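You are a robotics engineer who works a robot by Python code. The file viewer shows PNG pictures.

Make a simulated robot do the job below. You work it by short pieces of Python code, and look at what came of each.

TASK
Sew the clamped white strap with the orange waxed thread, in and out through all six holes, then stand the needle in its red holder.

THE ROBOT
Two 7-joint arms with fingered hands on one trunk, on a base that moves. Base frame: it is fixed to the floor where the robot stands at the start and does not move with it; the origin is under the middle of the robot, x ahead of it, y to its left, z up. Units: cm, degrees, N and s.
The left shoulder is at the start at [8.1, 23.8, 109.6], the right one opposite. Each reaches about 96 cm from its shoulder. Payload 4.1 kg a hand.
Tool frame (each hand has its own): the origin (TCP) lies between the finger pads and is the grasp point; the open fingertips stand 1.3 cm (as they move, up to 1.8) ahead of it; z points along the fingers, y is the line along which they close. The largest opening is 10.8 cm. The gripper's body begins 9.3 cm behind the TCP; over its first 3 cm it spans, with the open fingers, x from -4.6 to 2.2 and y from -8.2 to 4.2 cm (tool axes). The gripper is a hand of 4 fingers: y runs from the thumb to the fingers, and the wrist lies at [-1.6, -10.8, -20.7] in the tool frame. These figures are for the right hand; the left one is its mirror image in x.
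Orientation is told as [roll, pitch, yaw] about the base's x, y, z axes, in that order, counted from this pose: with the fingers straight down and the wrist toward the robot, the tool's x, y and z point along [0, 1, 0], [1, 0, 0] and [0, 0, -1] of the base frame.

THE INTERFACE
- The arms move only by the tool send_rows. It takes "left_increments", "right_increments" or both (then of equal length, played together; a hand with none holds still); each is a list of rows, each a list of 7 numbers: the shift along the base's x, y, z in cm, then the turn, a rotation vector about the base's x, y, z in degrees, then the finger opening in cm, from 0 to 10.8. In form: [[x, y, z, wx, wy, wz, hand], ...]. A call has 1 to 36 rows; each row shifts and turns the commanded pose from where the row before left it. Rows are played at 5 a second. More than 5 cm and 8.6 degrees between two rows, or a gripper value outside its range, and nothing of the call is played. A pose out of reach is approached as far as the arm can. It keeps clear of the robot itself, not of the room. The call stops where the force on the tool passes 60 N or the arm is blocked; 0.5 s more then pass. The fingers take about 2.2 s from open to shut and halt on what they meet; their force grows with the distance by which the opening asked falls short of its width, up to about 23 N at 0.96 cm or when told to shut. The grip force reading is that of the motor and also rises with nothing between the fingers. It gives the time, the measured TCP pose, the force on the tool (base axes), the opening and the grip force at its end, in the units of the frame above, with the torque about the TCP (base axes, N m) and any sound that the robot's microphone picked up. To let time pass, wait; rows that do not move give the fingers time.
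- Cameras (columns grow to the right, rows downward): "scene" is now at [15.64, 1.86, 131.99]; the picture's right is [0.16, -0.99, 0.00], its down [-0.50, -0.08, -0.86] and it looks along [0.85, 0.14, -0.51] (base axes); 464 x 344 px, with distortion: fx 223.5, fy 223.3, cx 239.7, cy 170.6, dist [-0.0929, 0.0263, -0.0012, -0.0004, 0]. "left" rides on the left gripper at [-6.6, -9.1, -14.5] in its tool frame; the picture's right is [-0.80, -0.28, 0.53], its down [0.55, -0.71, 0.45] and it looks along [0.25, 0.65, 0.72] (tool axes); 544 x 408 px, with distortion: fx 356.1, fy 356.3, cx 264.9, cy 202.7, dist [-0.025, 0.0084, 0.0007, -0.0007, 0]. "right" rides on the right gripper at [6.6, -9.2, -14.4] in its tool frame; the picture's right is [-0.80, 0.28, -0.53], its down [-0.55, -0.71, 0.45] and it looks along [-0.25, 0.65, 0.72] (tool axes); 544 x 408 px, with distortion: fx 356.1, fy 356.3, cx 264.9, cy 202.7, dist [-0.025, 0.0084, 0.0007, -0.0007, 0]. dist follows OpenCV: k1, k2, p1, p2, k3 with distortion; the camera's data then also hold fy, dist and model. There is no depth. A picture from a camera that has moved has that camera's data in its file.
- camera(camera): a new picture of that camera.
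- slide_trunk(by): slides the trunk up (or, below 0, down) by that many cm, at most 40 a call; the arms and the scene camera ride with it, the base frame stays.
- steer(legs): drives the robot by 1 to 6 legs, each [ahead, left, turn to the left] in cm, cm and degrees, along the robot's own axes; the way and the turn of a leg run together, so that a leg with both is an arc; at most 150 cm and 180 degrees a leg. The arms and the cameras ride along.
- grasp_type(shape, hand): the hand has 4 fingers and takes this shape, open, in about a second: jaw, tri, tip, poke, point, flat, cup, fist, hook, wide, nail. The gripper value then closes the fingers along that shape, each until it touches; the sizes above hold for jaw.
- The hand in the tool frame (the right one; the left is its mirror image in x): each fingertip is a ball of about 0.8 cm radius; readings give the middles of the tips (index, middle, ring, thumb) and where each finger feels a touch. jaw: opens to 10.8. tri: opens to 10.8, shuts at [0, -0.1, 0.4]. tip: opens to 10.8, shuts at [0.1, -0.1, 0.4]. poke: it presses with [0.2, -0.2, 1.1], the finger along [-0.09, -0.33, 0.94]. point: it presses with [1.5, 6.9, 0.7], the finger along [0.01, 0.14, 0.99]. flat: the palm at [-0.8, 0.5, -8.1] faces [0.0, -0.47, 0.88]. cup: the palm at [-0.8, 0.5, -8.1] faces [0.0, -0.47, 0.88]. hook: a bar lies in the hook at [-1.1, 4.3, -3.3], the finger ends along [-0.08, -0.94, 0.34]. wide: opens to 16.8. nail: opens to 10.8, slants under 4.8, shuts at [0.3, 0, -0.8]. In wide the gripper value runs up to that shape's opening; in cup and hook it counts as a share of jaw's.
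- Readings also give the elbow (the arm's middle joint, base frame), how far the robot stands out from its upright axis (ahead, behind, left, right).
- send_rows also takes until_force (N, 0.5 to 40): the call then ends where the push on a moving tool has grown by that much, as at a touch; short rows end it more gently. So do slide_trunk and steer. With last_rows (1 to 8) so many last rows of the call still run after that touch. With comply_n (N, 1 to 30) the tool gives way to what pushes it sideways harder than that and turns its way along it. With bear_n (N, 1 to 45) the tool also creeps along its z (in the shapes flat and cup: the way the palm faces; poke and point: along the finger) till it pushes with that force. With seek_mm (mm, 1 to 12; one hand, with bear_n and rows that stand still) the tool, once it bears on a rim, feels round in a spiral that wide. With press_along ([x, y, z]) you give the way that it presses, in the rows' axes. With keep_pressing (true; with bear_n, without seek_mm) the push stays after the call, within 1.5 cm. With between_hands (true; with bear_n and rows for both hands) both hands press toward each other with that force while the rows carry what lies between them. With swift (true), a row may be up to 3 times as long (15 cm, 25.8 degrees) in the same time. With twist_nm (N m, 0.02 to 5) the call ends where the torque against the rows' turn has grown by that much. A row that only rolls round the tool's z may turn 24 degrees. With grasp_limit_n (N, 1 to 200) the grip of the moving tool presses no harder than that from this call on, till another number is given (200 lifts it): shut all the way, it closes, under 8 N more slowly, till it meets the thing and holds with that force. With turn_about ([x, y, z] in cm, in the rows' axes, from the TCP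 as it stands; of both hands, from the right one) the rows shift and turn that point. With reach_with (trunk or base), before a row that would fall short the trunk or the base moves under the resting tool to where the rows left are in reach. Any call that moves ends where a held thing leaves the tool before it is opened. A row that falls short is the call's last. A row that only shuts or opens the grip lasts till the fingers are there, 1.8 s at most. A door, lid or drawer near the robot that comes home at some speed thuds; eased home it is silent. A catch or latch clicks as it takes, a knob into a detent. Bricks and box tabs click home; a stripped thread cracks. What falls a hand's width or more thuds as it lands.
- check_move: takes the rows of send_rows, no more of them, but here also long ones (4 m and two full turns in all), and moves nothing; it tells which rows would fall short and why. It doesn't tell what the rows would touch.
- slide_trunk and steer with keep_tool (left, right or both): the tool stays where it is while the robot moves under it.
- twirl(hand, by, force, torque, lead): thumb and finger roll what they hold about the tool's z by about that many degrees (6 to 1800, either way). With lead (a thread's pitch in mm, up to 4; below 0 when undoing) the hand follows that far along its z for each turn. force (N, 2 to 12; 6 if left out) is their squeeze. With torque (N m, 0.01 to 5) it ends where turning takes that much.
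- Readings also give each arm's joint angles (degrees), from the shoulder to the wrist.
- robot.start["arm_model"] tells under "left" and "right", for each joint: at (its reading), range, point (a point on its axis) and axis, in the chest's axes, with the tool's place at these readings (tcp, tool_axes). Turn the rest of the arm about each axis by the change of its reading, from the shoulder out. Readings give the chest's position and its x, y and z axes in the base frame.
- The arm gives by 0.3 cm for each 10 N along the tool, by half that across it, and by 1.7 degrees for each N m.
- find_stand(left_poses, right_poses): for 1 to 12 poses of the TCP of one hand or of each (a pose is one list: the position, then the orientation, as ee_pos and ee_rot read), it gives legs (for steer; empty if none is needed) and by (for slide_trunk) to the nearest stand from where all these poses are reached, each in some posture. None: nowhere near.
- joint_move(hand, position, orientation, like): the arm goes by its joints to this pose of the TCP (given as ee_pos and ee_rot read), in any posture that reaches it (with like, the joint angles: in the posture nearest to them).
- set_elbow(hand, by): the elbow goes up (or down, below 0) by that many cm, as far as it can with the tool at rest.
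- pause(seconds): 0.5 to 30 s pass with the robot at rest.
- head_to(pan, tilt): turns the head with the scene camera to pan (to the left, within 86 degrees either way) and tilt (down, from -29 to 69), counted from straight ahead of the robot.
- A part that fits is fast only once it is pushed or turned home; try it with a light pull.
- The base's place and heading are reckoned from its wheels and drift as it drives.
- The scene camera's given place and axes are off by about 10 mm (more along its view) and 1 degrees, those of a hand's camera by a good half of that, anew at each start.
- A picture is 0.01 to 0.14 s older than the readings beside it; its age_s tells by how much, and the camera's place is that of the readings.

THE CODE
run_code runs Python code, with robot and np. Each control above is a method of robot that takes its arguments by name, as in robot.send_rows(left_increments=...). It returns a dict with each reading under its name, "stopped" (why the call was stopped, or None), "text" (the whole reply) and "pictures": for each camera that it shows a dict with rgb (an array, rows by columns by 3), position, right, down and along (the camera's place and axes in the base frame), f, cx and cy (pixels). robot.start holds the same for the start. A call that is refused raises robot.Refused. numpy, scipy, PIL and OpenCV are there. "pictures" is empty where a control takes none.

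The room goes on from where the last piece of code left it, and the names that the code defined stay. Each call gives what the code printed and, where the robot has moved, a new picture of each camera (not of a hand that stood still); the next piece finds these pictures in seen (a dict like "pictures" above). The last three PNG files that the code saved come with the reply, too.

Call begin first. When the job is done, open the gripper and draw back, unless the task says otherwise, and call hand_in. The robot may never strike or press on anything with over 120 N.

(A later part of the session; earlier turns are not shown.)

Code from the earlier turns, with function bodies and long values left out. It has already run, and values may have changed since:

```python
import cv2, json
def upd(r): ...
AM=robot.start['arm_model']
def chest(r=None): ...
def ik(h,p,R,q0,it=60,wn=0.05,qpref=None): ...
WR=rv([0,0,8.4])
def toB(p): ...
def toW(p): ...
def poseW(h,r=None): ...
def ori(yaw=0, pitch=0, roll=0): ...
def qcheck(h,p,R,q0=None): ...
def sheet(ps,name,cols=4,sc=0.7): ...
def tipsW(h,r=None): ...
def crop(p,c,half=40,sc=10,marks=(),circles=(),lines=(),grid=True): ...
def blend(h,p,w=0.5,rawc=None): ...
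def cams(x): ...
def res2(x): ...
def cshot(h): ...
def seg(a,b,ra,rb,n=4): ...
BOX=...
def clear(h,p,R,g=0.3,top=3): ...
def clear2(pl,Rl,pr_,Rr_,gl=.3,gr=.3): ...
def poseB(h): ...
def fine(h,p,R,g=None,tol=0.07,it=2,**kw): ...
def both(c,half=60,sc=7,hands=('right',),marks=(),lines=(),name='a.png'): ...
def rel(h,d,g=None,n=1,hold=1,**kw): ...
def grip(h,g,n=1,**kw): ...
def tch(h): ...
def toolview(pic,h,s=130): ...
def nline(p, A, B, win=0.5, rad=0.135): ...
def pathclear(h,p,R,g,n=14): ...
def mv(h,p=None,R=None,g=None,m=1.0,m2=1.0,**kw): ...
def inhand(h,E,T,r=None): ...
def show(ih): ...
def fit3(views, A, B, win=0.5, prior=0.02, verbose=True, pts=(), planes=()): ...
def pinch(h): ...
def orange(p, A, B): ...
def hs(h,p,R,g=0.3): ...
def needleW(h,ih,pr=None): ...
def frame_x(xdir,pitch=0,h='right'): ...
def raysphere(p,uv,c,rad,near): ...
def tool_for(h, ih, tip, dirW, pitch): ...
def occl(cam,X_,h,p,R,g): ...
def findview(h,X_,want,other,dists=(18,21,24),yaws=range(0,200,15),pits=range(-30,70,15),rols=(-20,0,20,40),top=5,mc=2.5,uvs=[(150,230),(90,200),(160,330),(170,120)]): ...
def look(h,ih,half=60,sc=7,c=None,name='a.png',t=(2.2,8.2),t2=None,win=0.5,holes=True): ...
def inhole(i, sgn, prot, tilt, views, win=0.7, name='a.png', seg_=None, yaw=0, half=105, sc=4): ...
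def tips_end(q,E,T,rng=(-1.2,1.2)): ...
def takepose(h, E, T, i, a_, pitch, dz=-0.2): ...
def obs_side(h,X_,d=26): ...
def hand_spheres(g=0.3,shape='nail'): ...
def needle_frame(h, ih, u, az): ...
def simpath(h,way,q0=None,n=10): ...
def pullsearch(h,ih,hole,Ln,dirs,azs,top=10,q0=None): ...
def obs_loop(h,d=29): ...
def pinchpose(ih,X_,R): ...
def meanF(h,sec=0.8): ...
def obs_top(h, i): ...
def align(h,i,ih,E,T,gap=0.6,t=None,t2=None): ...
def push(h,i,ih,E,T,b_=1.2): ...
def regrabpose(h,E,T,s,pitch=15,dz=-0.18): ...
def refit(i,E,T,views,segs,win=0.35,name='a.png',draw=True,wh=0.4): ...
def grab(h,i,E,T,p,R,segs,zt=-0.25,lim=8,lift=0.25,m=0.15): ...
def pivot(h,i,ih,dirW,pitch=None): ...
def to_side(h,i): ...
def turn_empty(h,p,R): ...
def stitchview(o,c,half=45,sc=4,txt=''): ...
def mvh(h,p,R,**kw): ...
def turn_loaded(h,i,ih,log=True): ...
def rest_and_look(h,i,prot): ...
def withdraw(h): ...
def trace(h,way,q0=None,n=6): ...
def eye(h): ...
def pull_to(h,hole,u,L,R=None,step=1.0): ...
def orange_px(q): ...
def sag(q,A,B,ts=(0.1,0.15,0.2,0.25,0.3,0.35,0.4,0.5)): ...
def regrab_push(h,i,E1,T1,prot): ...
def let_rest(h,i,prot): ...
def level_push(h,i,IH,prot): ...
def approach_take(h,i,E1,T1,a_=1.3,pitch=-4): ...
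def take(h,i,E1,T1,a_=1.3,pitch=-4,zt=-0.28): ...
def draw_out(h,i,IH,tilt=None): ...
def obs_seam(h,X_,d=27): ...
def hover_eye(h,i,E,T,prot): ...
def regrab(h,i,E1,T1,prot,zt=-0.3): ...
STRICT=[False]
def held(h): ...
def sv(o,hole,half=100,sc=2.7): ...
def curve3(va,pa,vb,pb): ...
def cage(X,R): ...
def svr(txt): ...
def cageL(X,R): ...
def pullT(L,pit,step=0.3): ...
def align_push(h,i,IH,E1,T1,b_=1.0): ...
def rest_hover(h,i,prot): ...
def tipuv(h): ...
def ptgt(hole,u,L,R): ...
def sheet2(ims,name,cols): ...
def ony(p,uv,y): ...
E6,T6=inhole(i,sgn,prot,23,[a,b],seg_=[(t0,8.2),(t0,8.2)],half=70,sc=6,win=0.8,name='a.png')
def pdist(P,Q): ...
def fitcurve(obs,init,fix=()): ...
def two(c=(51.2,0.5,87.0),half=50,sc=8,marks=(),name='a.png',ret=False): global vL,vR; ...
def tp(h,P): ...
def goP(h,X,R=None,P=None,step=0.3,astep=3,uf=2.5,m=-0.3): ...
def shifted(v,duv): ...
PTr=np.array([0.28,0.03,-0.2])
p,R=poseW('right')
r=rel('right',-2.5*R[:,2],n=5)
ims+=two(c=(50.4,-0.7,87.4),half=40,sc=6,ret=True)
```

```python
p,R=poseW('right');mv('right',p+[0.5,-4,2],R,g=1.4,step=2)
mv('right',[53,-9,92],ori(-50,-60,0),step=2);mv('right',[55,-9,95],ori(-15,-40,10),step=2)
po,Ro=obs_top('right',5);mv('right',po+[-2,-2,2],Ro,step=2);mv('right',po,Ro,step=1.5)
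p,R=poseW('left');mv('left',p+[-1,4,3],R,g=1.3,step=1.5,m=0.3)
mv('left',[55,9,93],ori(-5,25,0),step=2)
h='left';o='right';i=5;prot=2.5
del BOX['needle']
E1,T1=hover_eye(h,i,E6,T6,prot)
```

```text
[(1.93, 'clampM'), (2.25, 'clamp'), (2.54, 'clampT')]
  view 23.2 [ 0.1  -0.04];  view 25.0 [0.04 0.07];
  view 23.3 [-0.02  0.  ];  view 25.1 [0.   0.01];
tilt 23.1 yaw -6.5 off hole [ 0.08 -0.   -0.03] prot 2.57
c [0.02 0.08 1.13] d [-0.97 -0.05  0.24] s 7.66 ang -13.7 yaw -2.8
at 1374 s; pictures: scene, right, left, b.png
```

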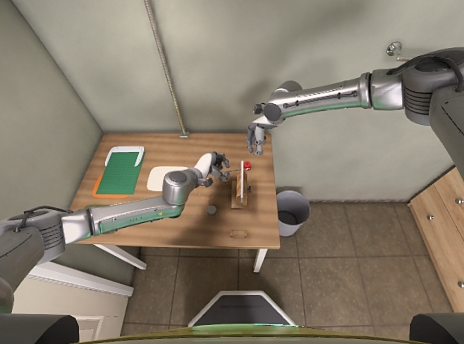

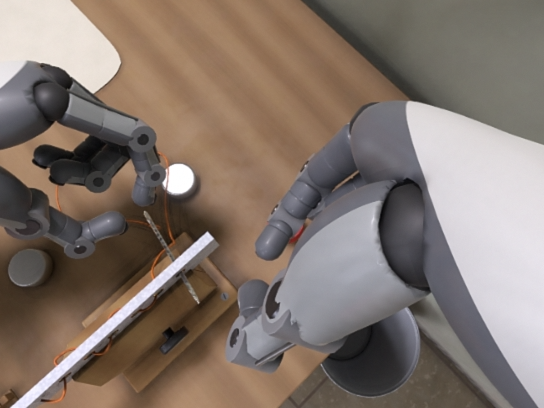

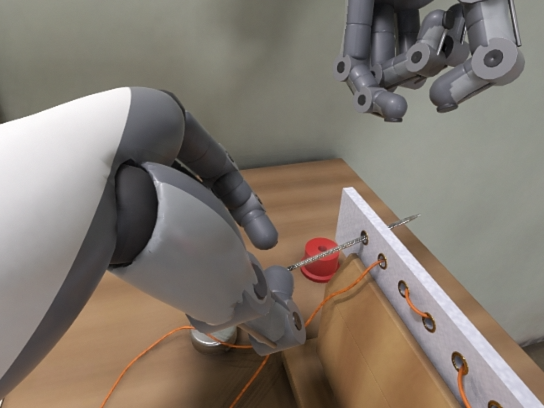

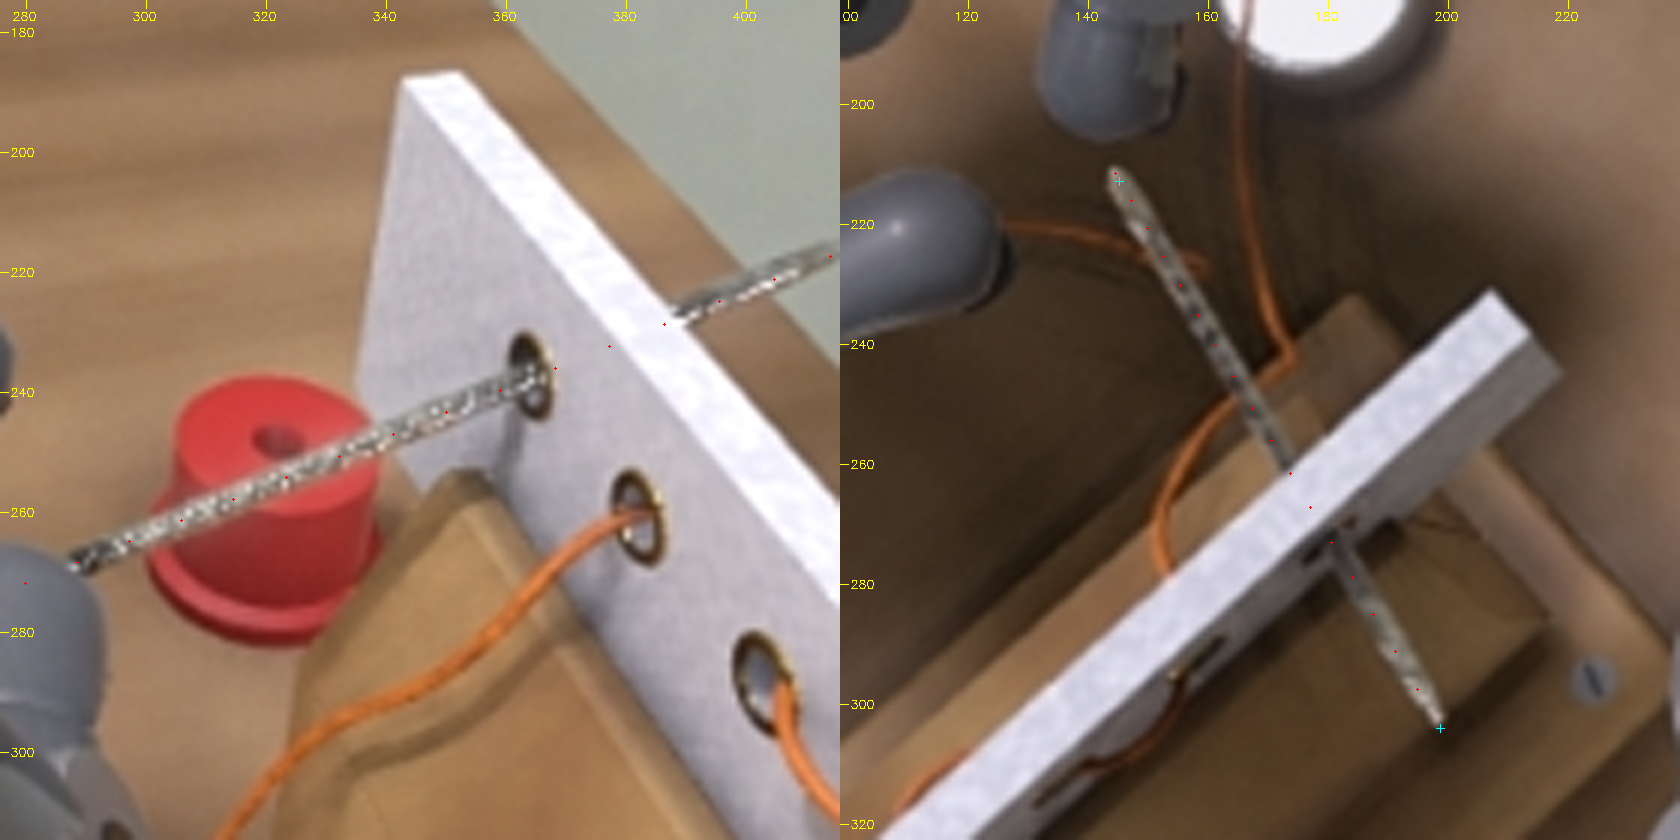

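```python
STRICT[0]=True;prot=2.55
IH=regrab(h,i,E1,T1,prot,zt=-0.32)
```

```text
view 24.1 [0.03 0.04];  view 24.5 [0.01 0.01];
  view 24.1 [0.01 0.  ];  view 24.5 [0.   0.01];
tilt 23.2 yaw -7.2 off hole [ 0.08 -0.    0.01] prot 2.56
c [-0.32 -0.   -0.31] d [-0.98 -0.03  0.2 ] s 7.52 ang -11.4 yaw -1.8
left tips [-0.45, 0.57, -0.8] [-0.28, -0.61, -0.93] touch [[-0.28, 0.06, -0.31], None, None, [-0.13, -0.05, -0.18]] w 0.0 gf 5.4 F [1.18 0.43 1.5 ] mean [-0.26  0.21  0.76]
left tips [-0.45, 0.57, -0.8] [-0.28, -0.61, -0.93] touch [[-0.15, 0.14, -0.25], None, None, [-0.14, -0.1, -0.16]] w 0.0 gf 4.9 F [-0.16 -0.38 -0.4 ] mean None
  view 25.3 [-0.04 -0.11];  view 22.9 [ 0.   -0.07];
  view 25.3 [ 0.01 -0.01];  view 22.8 [0. 0.];
tilt 22.7 yaw -9.4 off hole [-0.04  0.   -0.04] prot 2.56
c [-0.28  0.11 -0.1 ] d [-0.98 -0.07  0.19] s 7.61 ang -11.1 yaw -3.9
at 1377 s; pictures: scene, left, a.png, b.png
```

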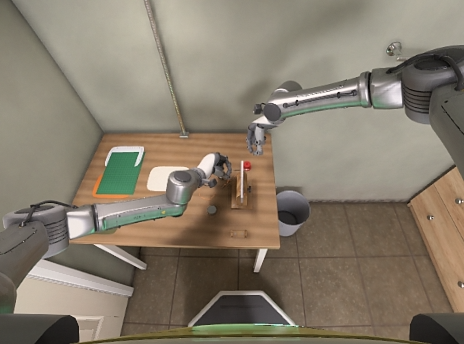

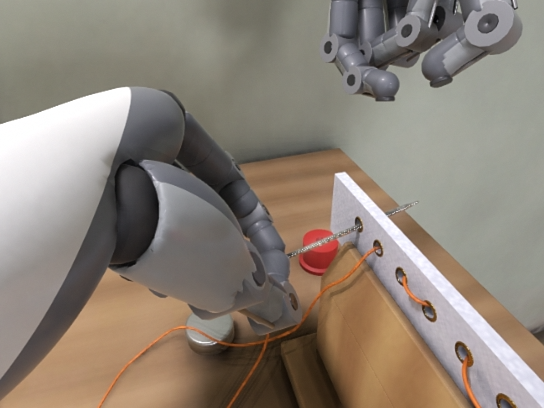

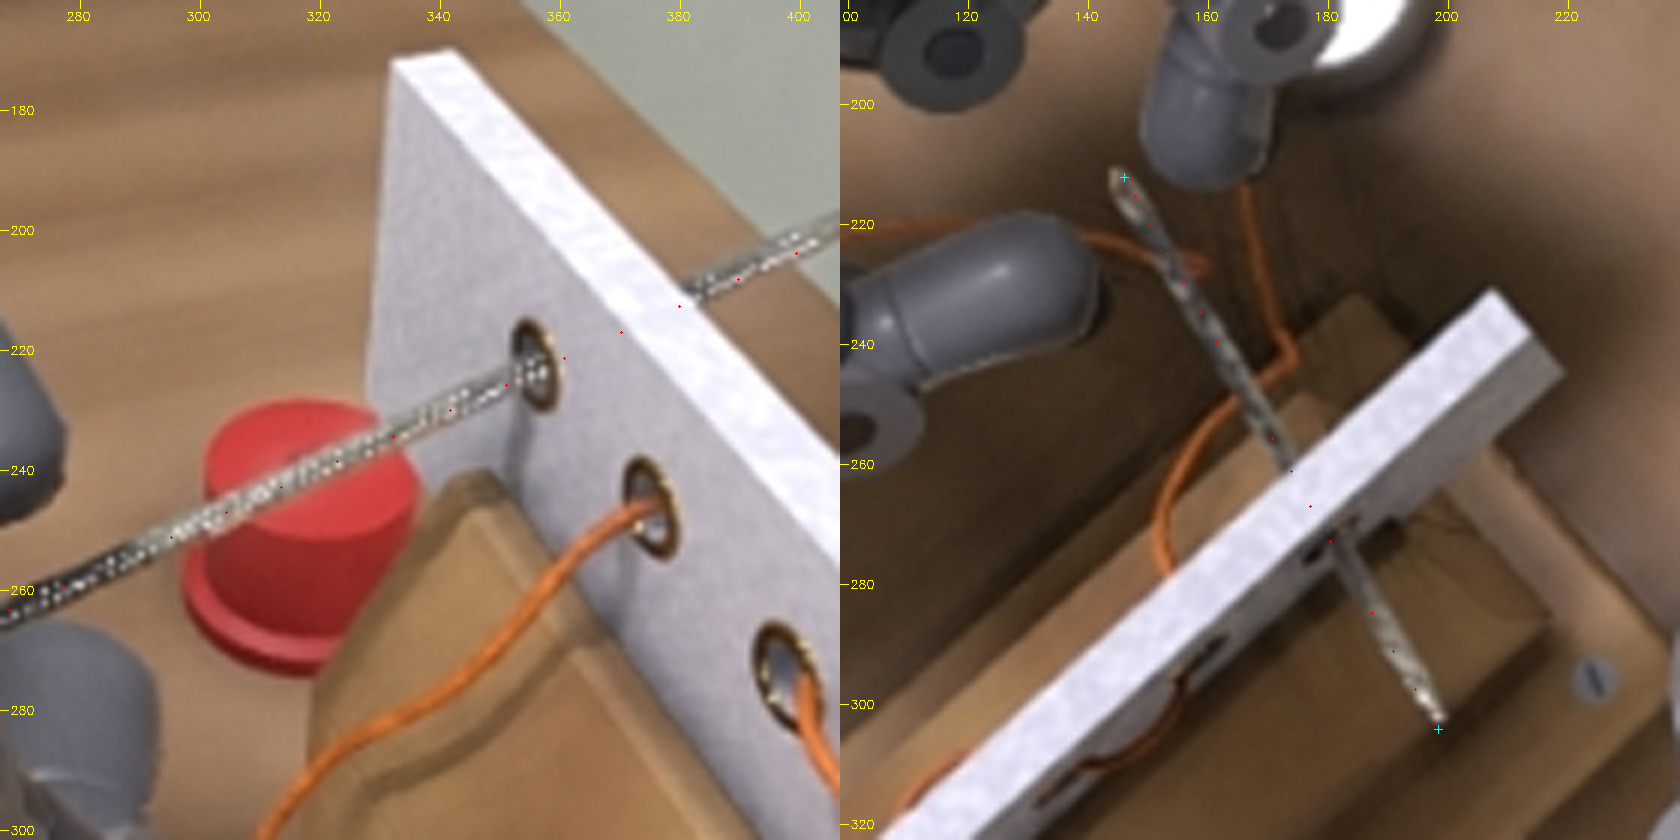

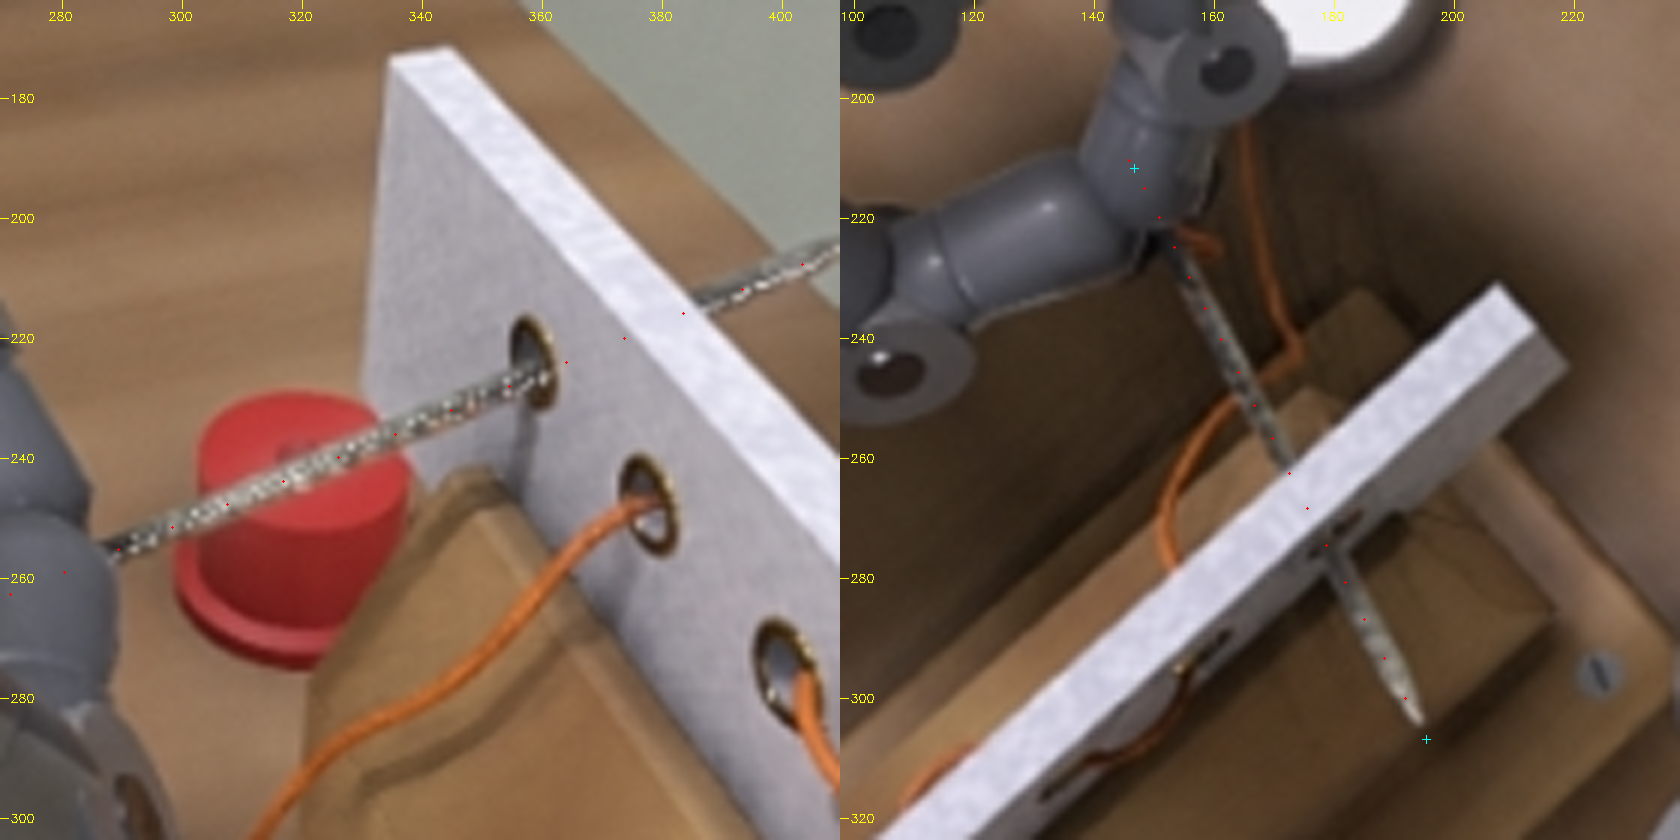

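```python
IH['s']-=0.12
IH,prot=level_push(h,i,IH,prot)
E1,T1=let_rest(h,i,prot)
pt,Rt,s_=takepose('right',E1,T1,i,1.35,-4,dz=-0.18);ptu=pt-2.2*Rt[:,2]
print(pt,s_,clear('right',pt,Rt,1.3))
trace('right',[(np.array([53,-11,96.]),ori(100,0,0)),(ptu+[0,-3,3],Rt),(ptu,Rt),(pt,Rt),(pt+[0,-4,-1],Rt)])
```

```text
view 25.8 [-0.06 -0.02];  view 19.3 [0.06 0.18];
  view 25.7 [-0.01  0.01];  view 19.3 [0.   0.01];
tilt -0.3 yaw 1.5 off hole [ 0.11 -0.    0.02] prot 2.53
c [-0.25  0.09  0.05] d [-0.98 -0.04  0.21] s 7.49 ang -11.8 yaw -2.2
left tips [-0.35, 0.51, -0.79] [-0.37, -0.64, -0.91] touch [[-0.22, 0.08, -0.27], None, None, [-0.05, -0.07, -0.06]] w 0.0 gf 4.6 F [-0.21  0.64 -0.5 ] mean None
protrusion 5.854920681986042
5.854920681986042 None
left tips [-0.25, 1.52, -0.77] [-0.03, -1.46, -0.92] touch None w 1.38 gf 0.2 F [-0.51 -0.73  0.1 ] mean [-0.31  0.31  0.04]
  view 26.6 [-0.06  0.1 ];  view 23.8 [-0.03  0.24];
  view 26.8 [-0.01  0.  ];  view 24.1 [-0.01  0.  ];
tilt -23.5 yaw 3.4 off hole [-0.08  0.   -0.04]
[60.09 -1.78 86.41] 4.1844916106593235 [(0.39, 'strap'), (0.5, 'clampT'), (1.38, 'clampM')]
[ 53. -11.  96.] q [ 64.  54. -83. 110.  98. -42. -43.] margin 34 err 0.0 q6 [-38, -38, -38, -38, -39, -42] el [ 38. -47. 130.] [(10.77, 'strap')]
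[60. -5. 92.] q [  67.   23.  -74.   65.  107.  -90. -133.] margin 25 err 0.0 q6 [-50, -60, -69, -77, -84, -90] el [ 45. -29. 124.] [(5.19, 'strap')]
[60. -2. 89.] q [  66.   16.  -74.   57.  104.  -89. -135.] margin 25 err 0.0 q6 [-90, -90, -90, -90, -90, -89] el [ 44. -25. 122.] [(1.13, 'strap')]
[60. -2. 86.] q [  64.   13.  -73.   51.  102.  -90. -139.] margin 25 err 0.0 q6 [-89, -90, -90, -90, -90, -90] el [ 44. -23. 121.] [(0.39, 'strap')]
[60. -6. 85.] q [  62.   17.  -73.   54.  101.  -90. -140.] margin 25 err 0.0 q6 [-90, -90, -90, -90, -90, -90] el [ 43. -26. 120.] [(2.28, 'strap')]
at 1384 s; pictures: scene, left, b.png, a.png
```

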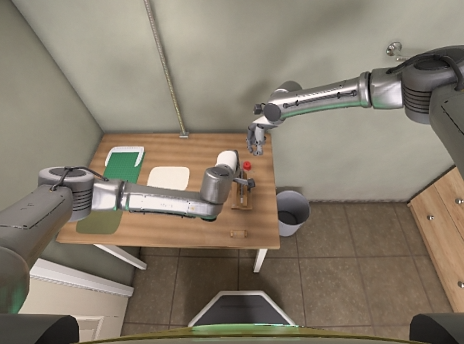

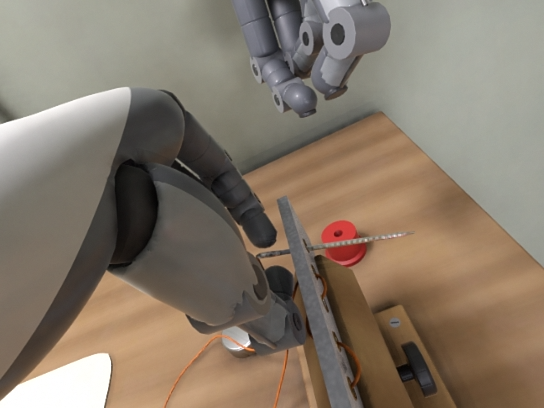

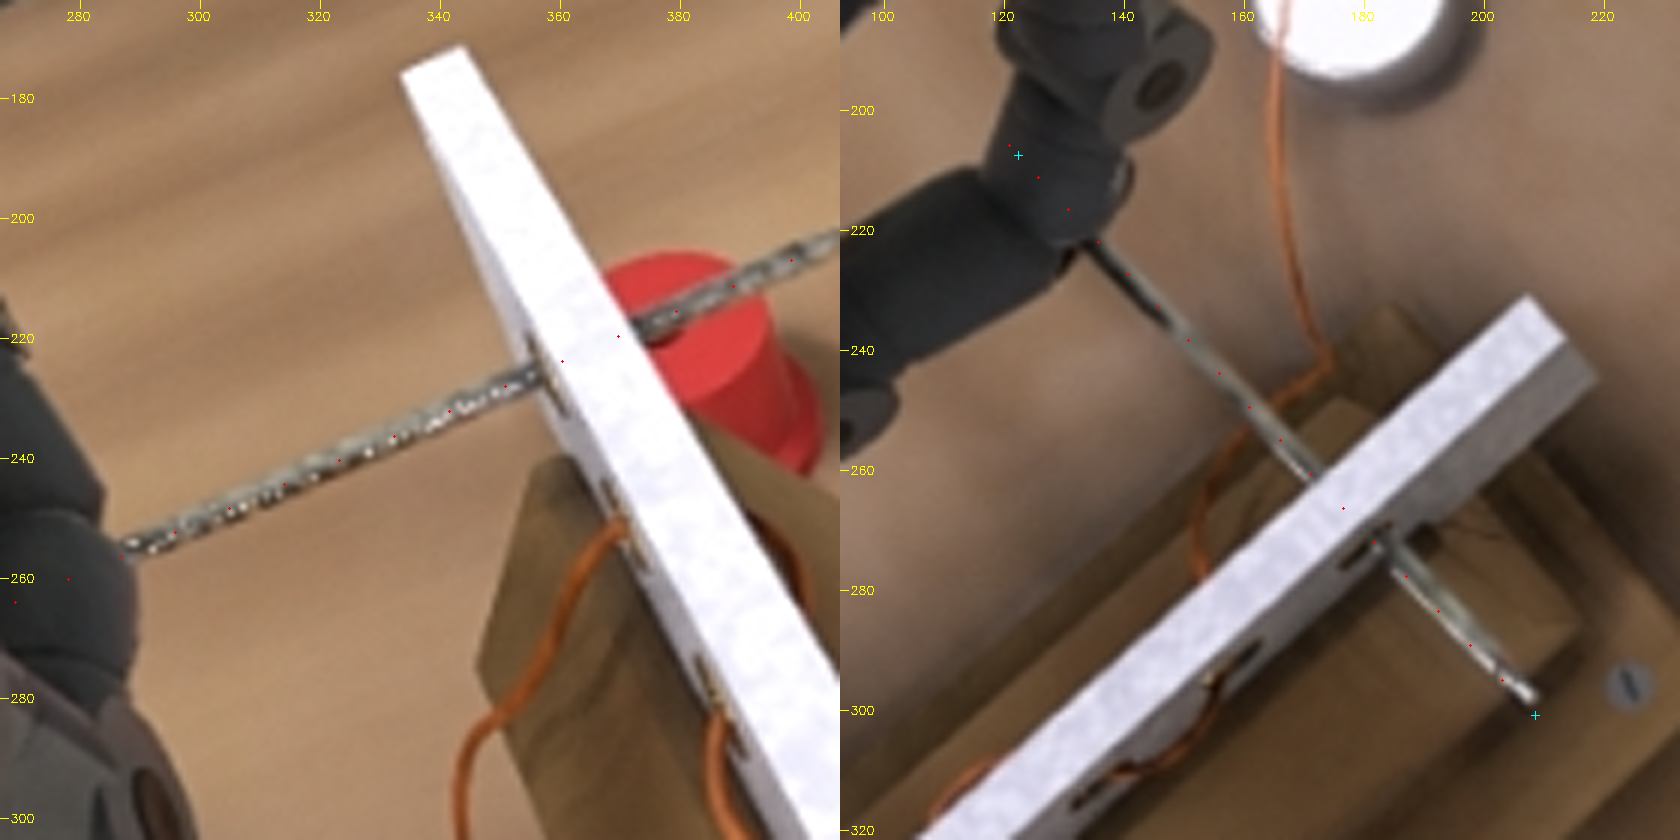

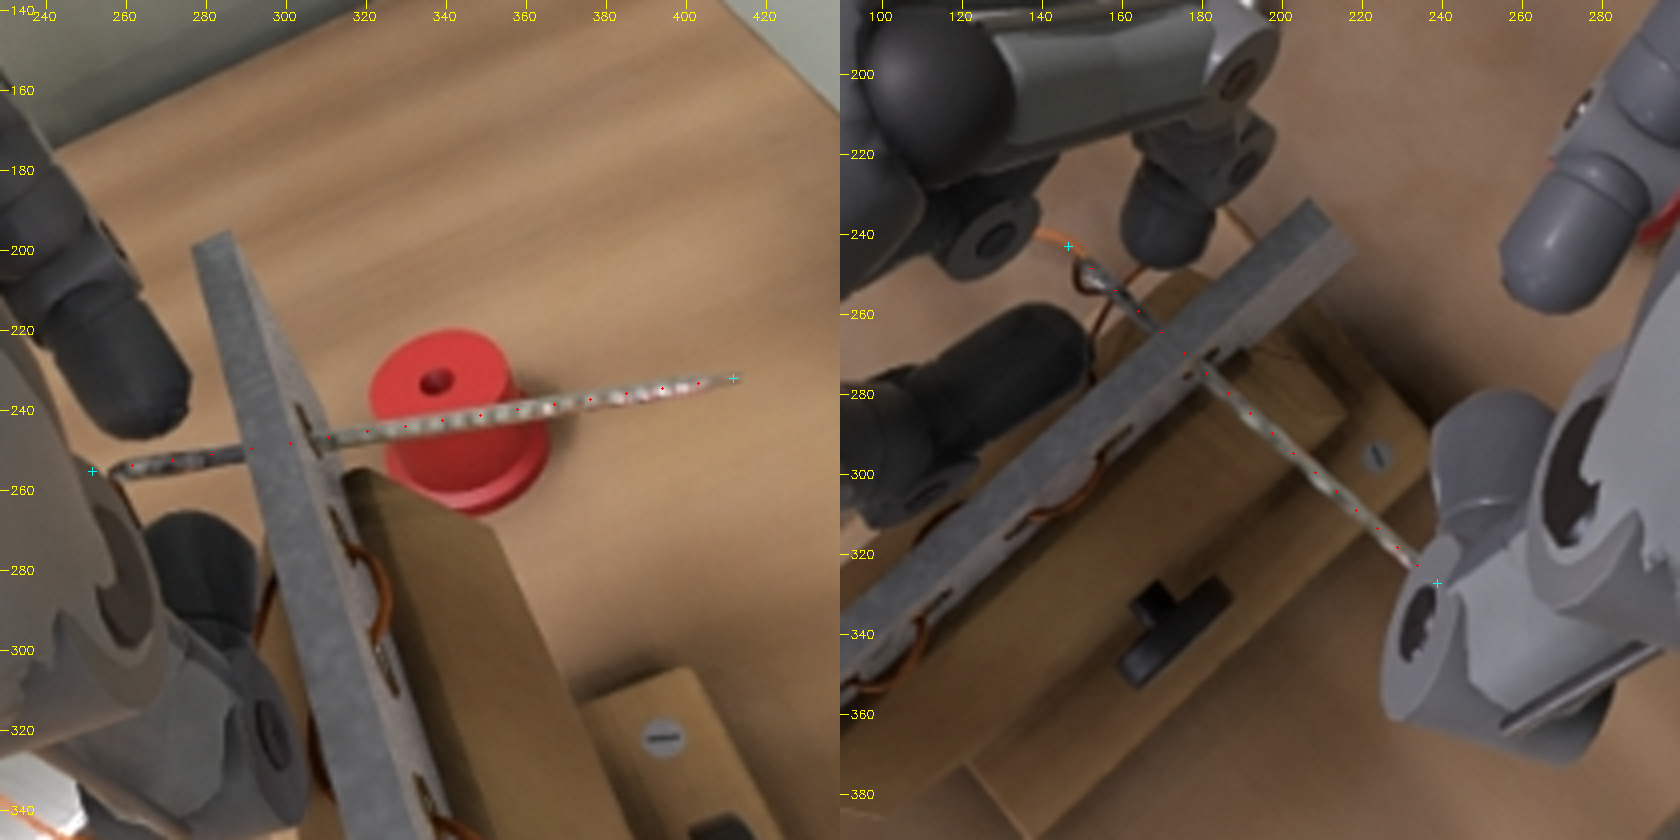

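```python
d=(T1-E1)/8.5;E1=E1+0.12*d;T1=T1+0.12*d
E1,T1=approach_take('right',i,E1,T1,1.35)
```

```text
[60.09 -1.78 86.41] 4.304491610659322 [(0.39, 'strap'), (0.5, 'clampT'), (1.38, 'clampM')]
  view 29.8 [0.   0.01];  view 14.5 [0.01 0.05];
  view 29.8 [-0.01  0.  ];  view 14.5 [-0.02  0.01];
tilt -22.8 yaw 3.2 off hole [-0.05  0.   -0.05] prot 5.80
c [-0.14  0.05  2.03] d [ 0.98 -0.02  0.18] s 4.76 ang 10.4 yaw -1.3
t 1399.2 stopped: None
  left [45.44  5.12 88.09] [-25.2 -37.7  30.7] F [-0.23 -1.58  0.2 ] w 1.56 gf 0.1 q [18.9, 24.8, -89.5, 97.8, -56.8, -95.9, 128.8] el [ 20.27  36.38 102.13]
  right [60.02 -2.25 88.76] [-12.6   3.3 179.5] F [-0.75  0.41  0.  ] w 1.34 gf 0.2 q [69.3, 18.2, -81.0, 58.9, 111.5, -84.9, -135.9] el [ 44.71 -25.24 124.26]
  >> ["right joints allow a turn about the tool's z of: [100.0, -70.0]"]
at 1399 s; pictures: scene, right, left, a.png
```

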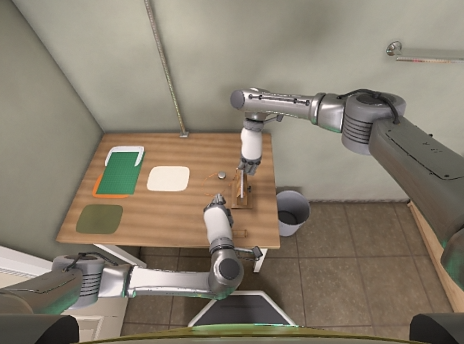

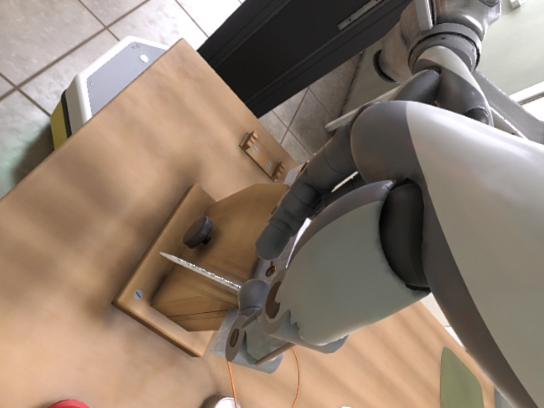

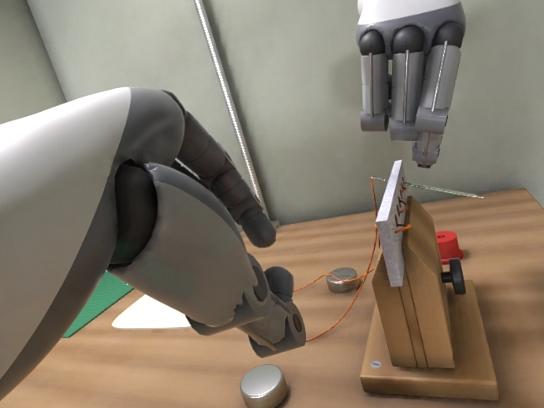

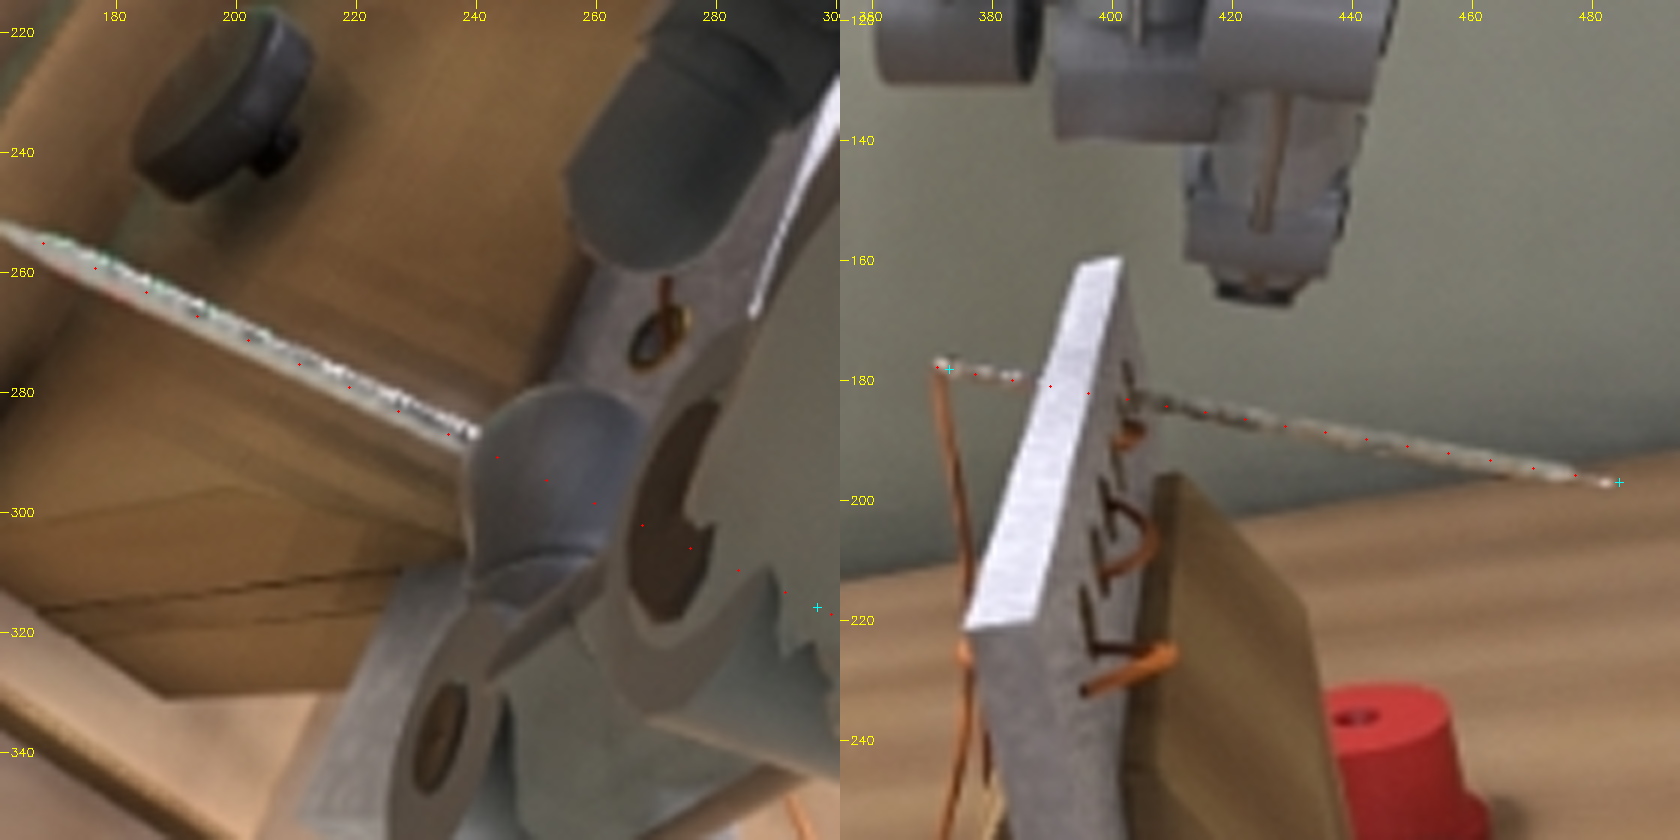

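```python
d=(T1-E1)/8.5;E1=E1-0.06*d;T1=T1-0.06*d
h='right';o='left'
IH,E1,T1=take(h,i,E1,T1,1.3,zt=-0.3)
```

```text
view 29.9 [-0.07 -0.02];  view 21.6 [ 0.   -0.02];
  view 29.9 [-0.02  0.01];  view 21.6 [-0.01  0.01];
tilt -23.5 yaw 3.0 off hole [-0.08  0.    0.  ] prot 5.76
c [ 0.3  -0.06 -0.36] d [ 0.98 -0.02  0.2 ] s 4.16 ang 11.4 yaw -1.0
right tips [0.42, 0.47, -0.75] [0.26, -0.58, -0.84] touch [[0.21, -0.08, -0.33], None, None, [0.11, -0.08, -0.28]] w 0.02 gf 5.1 F [-0.02 -1.51  1.9 ] mean [ 0.16 -0.57  1.1 ]
right tips [0.31, 0.56, -0.75] [0.24, -0.68, -0.78] touch [[0.11, 0.01, -0.23], None, None, [0.15, -0.06, -0.03]] w 0.02 gf 3.8 F [-1.09 -0.55 -1.2 ] mean None
  view 29.8 [-0.06 -0.09];  view 19.4 [0.18 0.35];
  view 29.8 [-0.02  0.01];  view 19.0 [-0.01 -0.01];
tilt -20.3 yaw 3.3 off hole [-0.06  0.    0.01] prot 5.76
c [ 0.26 -0.12 -0.25] d [ 0.99 -0.03  0.14] s 4.31 ang 8.2 yaw -1.6
at 1403 s; pictures: scene, right, a.png
```

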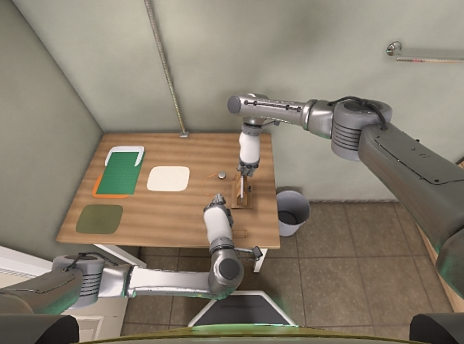

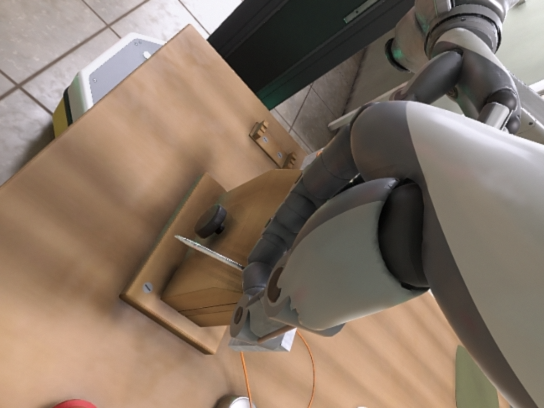

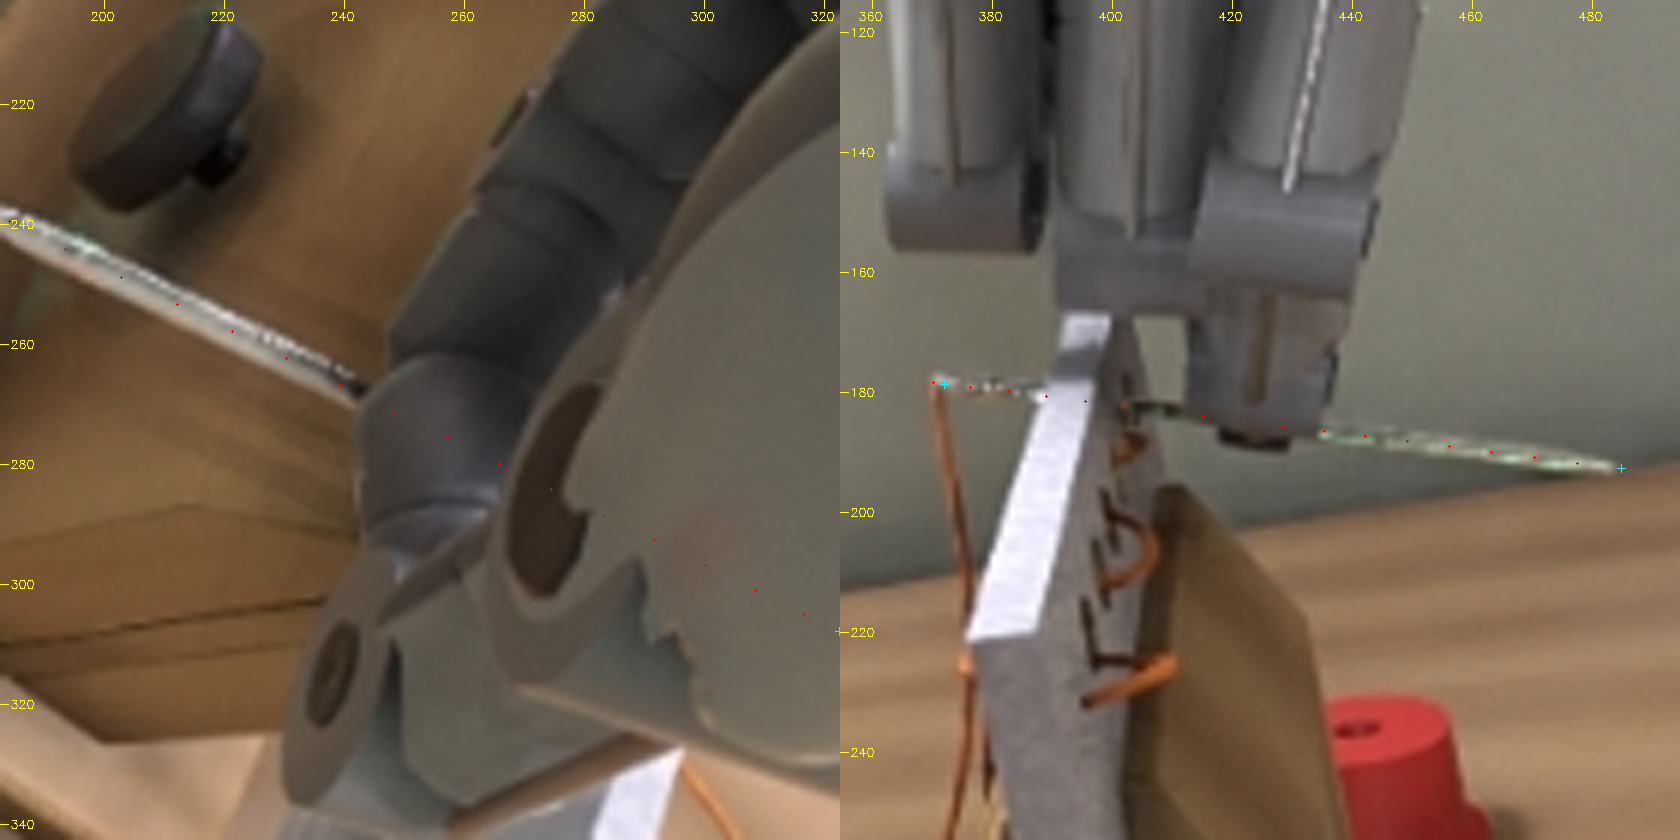

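```python
IH['s']-=0.08
draw_out(h,i,IH,-16)
p,R=poseW(h);mvh(h,[57,-10,90],R);tch(h)
po,Ro=obs_loop('left',33);print(po)
mv('left',[44,14,93],ori(-10,30,-15),g=1.4,step=2.5);mv('left',po,Ro,step=2)
a=cshot('left');b=cshot('right')
sheet([cv2.resize(a['rgb'],None,fx=1.6,fy=1.6,interpolation=cv2.INTER_CUBIC),cv2.resize(b['rgb'],None,fx=1.6,fy=1.6,interpolation=cv2.INTER_CUBIC)],'a.png',2,1)
```

```text
[(0.49, 'strap'), (0.74, 'strap'), (1.12, 'strap'), (1.2, 'strap'), (1.28, 'strap'), (1.56, 'strap'), (1.98, 'strap')]
right tips [0.31, 0.56, -0.75] [0.24, -0.68, -0.78] touch [[0.28, 0.04, -0.26], None, None, [0.09, -0.03, -0.08]] w 0.02 gf 4.0 F [-0.41 -0.04 -0.3 ] mean None
right tips [0.32, 0.48, -0.84] [0.23, -0.62, -0.89] touch [[0.15, 0.1, -0.2], None, None, [0.23, -0.01, -0.07]] w 0.02 gf 3.6 F [-0.15  0.33 -0.5 ] mean None
[52.58 16.15 93.16]
at 1412 s; pictures: scene, right, left, a.png
```

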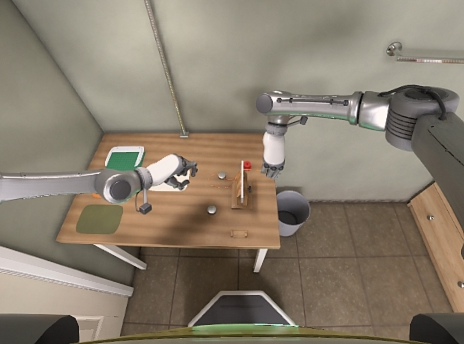

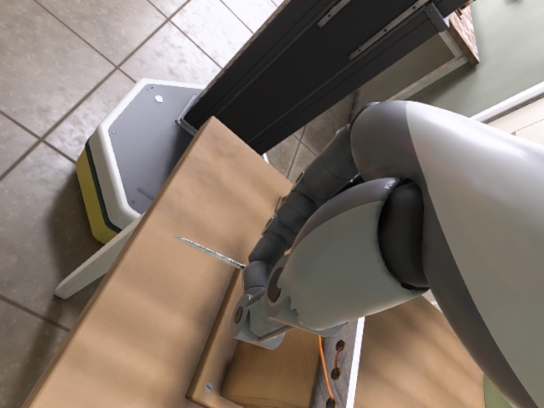

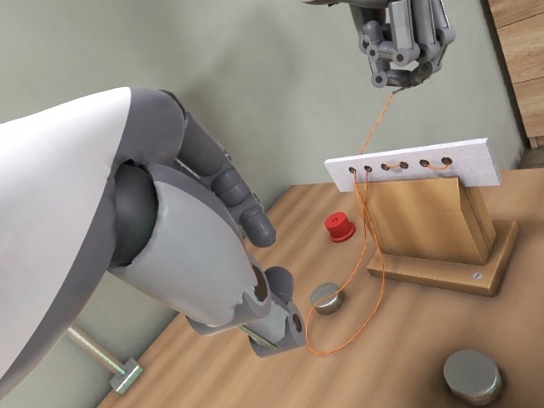

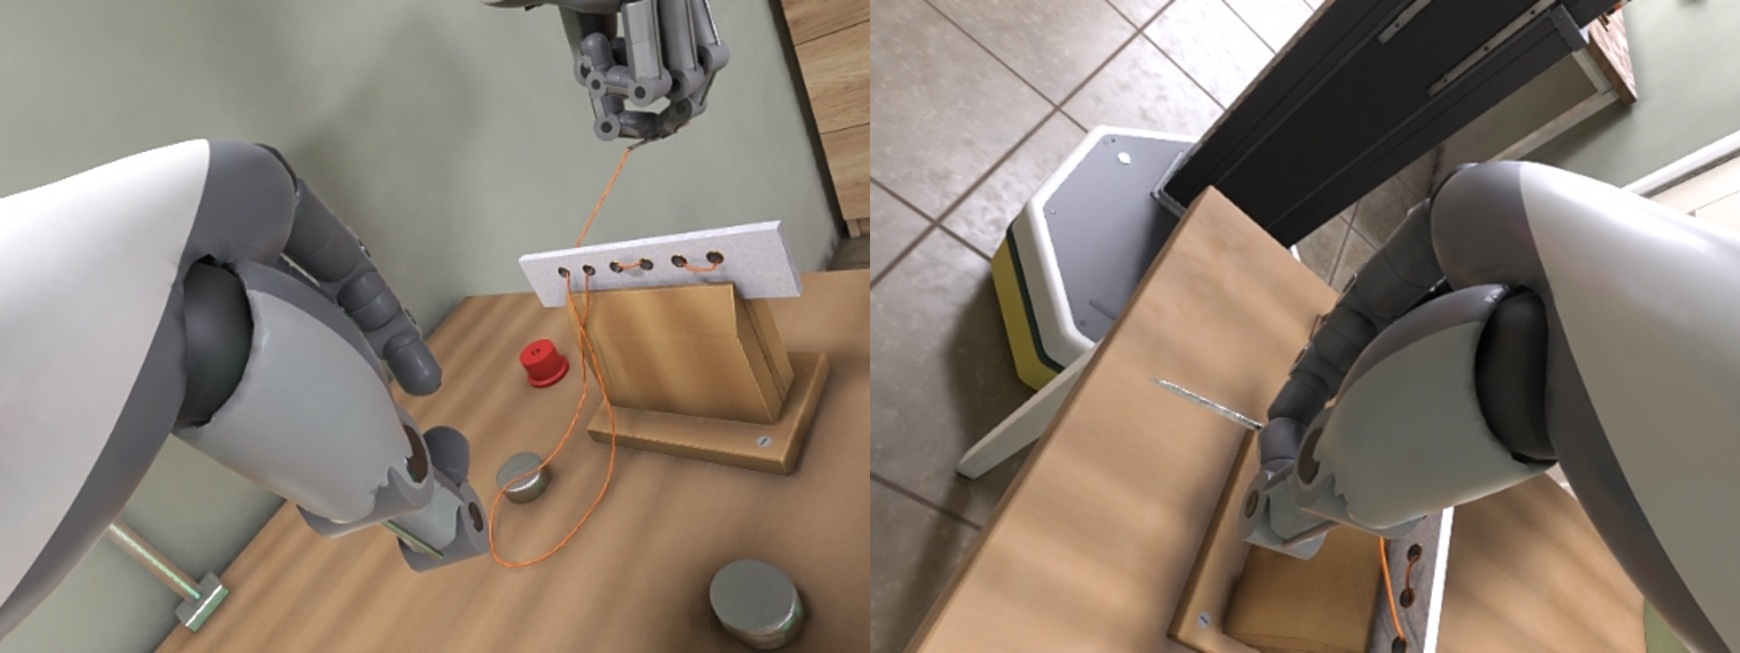

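```python
HOLD=np.array([67,-3.3,78.3])
def vertpose(ih,tip,az,dirW=(0,0,-1)):
    d=ih['d']/np.linalg.norm(ih['d']);zt=np.array([0,0,1.])-d*d[2];zt/=np.linalg.norm(zt);T_=np.stack([d,zt,np.cross(d,zt)],1)
    D=np.array(dirW,float)/np.linalg.norm(dirW);a_=np.array([np.cos(np.radians(az)),np.sin(np.radians(az)),0]);a_-=D*(a_@D);a_/=np.linalg.norm(a_)
    R=np.stack([D,a_,np.cross(D,a_)],1)@T_.T
    return np.array(tip)-R@(ih['c']+ih['s']*d),R
seeds=[[45,45,-76,102,86,-43,130],[40,45,-80,100,-20,-60,100],[60,40,-90,90,90,-50,0],[30,40,-70,80,100,-60,60],[50,30,-90,60,-60,60,-60]]
for az in range(-30,200,20):
    p,R=vertpose(IH,HOLD-[0,0,1.2],az);best=[]
    for s0 in seeds:
        q=qcheck('right',p,R,s0)
        if q[1]<0.1: best.append(q)
    best.sort(key=lambda q:-q[2])
    print(az,clear('right',p,R,0.3,3),[(q[0].tolist(),q[2],q[3].round().tolist()) for q in best[:1]])
```

```text
-30 [(-2.72, 'strap'), (-2.5, 'clampM'), (-2.5, 'clampT')] [([38.0, 11.0, -92.0, 47.0, -59.0, -61.0, 55.0], 34, [31.0, -26.0, 106.0])]
-10 [(-2.5, 'clampM'), (-2.5, 'clampT'), (-2.5, 'strap')] [([38.0, 20.0, -88.0, 51.0, -85.0, -45.0, 71.0], 43, [32.0, -32.0, 108.0])]
10 [(-2.36, 'knob'), (-1.32, 'clamp'), (-1.0, 'clampM')] [([47.0, 24.0, -100.0, 47.0, -108.0, -45.0, 101.0], 45, [36.0, -33.0, 112.0])]
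30 [(-1.03, 'clamp'), (-0.44, 'clampM'), (-0.03, 'knob')] [([30.0, 18.0, -61.0, 41.0, -5.0, 48.0, -46.0], 39, [29.0, -31.0, 105.0])]
50 [(-0.32, 'clamp'), (0.45, 'clampM'), (1.9, 'holder')] []
70 [(1.55, 'clamp'), (1.88, 'holder'), (2.18, 'clampM')] []
90 [(1.9, 'holder'), (2.91, 'clamp'), (2.93, 'table')] []
110 [(-0.93, 'back'), (-0.92, 'table'), (1.9, 'holder')] []
130 [(-5.09, 'back'), (-1.43, 'table'), (1.9, 'holder')] []
150 [(-6.0, 'back'), (-1.43, 'table'), (1.9, 'holder')] []
170 [(-5.58, 'back'), (-1.43, 'table'), (1.9, 'holder')] []
190 [(-1.85, 'back'), (-1.43, 'table'), (1.93, 'holder')] []
at 1412 s; pictures: none, as the robot has not moved
```

```python
rng=np.random.default_rng(0);rg=np.array(AM['right']['range']);print(rg)
def iks(h,p,R,dz=0,n=14):
    c,Rc=chest();c=c+[0,0,dz];out=[]
    for k in range(n):
        q0=rg.mean(1)+rng.uniform(-0.7,0.7,7)*(rg[:,1]-rg[:,0])/2
        q,e,m,pts=ik(h,Rc.T@(toB(p)-c),Rc.T@WR@R,q0,it=50)
        out.append((round(e,2),round(m),q.round().tolist(),toW(Rc@pts[3]+c).round().tolist()))
    out.sort(key=lambda a:(a[0]>0.1,a[0] if a[0]>0.1 else -a[1]));return out
import time;t_=time.time()
for az in (65,85):
    p,R=vertpose(IH,HOLD-[0,0,1.2],az);print(az,p,p+R@[-1.6,-10.8,-20.7])
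    for dz in (0,-20,-35):
        print('  ',dz,iks('right',p,R,dz,8)[:2])
print(time.time()-t_)
```

```text
[[ -66.  170.]
 [ -23.  147.]
 [-147.  147.]
 [   2.  144.]
 [-164.  164.]
 [-115.  115.]
 [-172.  172.]]
65 [67.02 -3.   81.56] [ 68.27 -25.98  85.78]
   0 [(np.float64(6.11), 0, [46.0, 8.0, -79.0, 2.0, -11.0, 92.0, -42.0], [36.0, -23.0, 110.0]), (np.float64(8.25), 0, [45.0, -1.0, 83.0, 19.0, -164.0, 103.0, -39.0], [35.0, -23.0, 109.0])]
   -20 [(np.float64(0.0), 34, [45.0, 26.0, -50.0, 43.0, -37.0, 81.0, -15.0], [37.0, -35.0, 93.0]), (np.float64(0.0), 29, [42.0, 22.0, -36.0, 41.0, -50.0, 86.0, -11.0], [36.0, -33.0, 92.0])]
   -35 [(np.float64(0.0), 48, [56.0, 43.0, -65.0, 69.0, -17.0, 67.0, -6.0], [39.0, -43.0, 88.0]), (np.float64(0.0), 47, [53.0, 41.0, -59.0, 67.0, -24.0, 68.0, -3.0], [39.0, -42.0, 87.0])]
85 [66.92 -3.01 81.56] [ 75.95 -24.18  85.78]
   0 [(np.float64(11.24), 0, [53.0, 10.0, 147.0, 7.0, 96.0, 103.0, -47.0], [38.0, -28.0, 112.0]), (np.float64(12.8), 0, [60.0, 12.0, -147.0, 19.0, 43.0, 101.0, -55.0], [40.0, -25.0, 115.0])]
   -20 [(np.float64(1.23), 0, [65.0, 10.0, 5.0, 12.0, 86.0, -115.0, 166.0], [45.0, -23.0, 104.0]), (np.float64(2.57), 0, [68.0, 16.0, -147.0, 19.0, 49.0, 110.0, -41.0], [44.0, -26.0, 101.0])]
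   -35 [(np.float64(0.0), 18, [70.0, 33.0, -87.0, 42.0, -4.0, 97.0, -18.0], [45.0, -35.0, 93.0]), (np.float64(0.0), 17, [69.0, 33.0, -84.0, 42.0, -7.0, 98.0, -17.0], [44.0, -34.0, 92.0])]
1.6978864669799805
at 1412 s; pictures: none, as the robot has not moved
```

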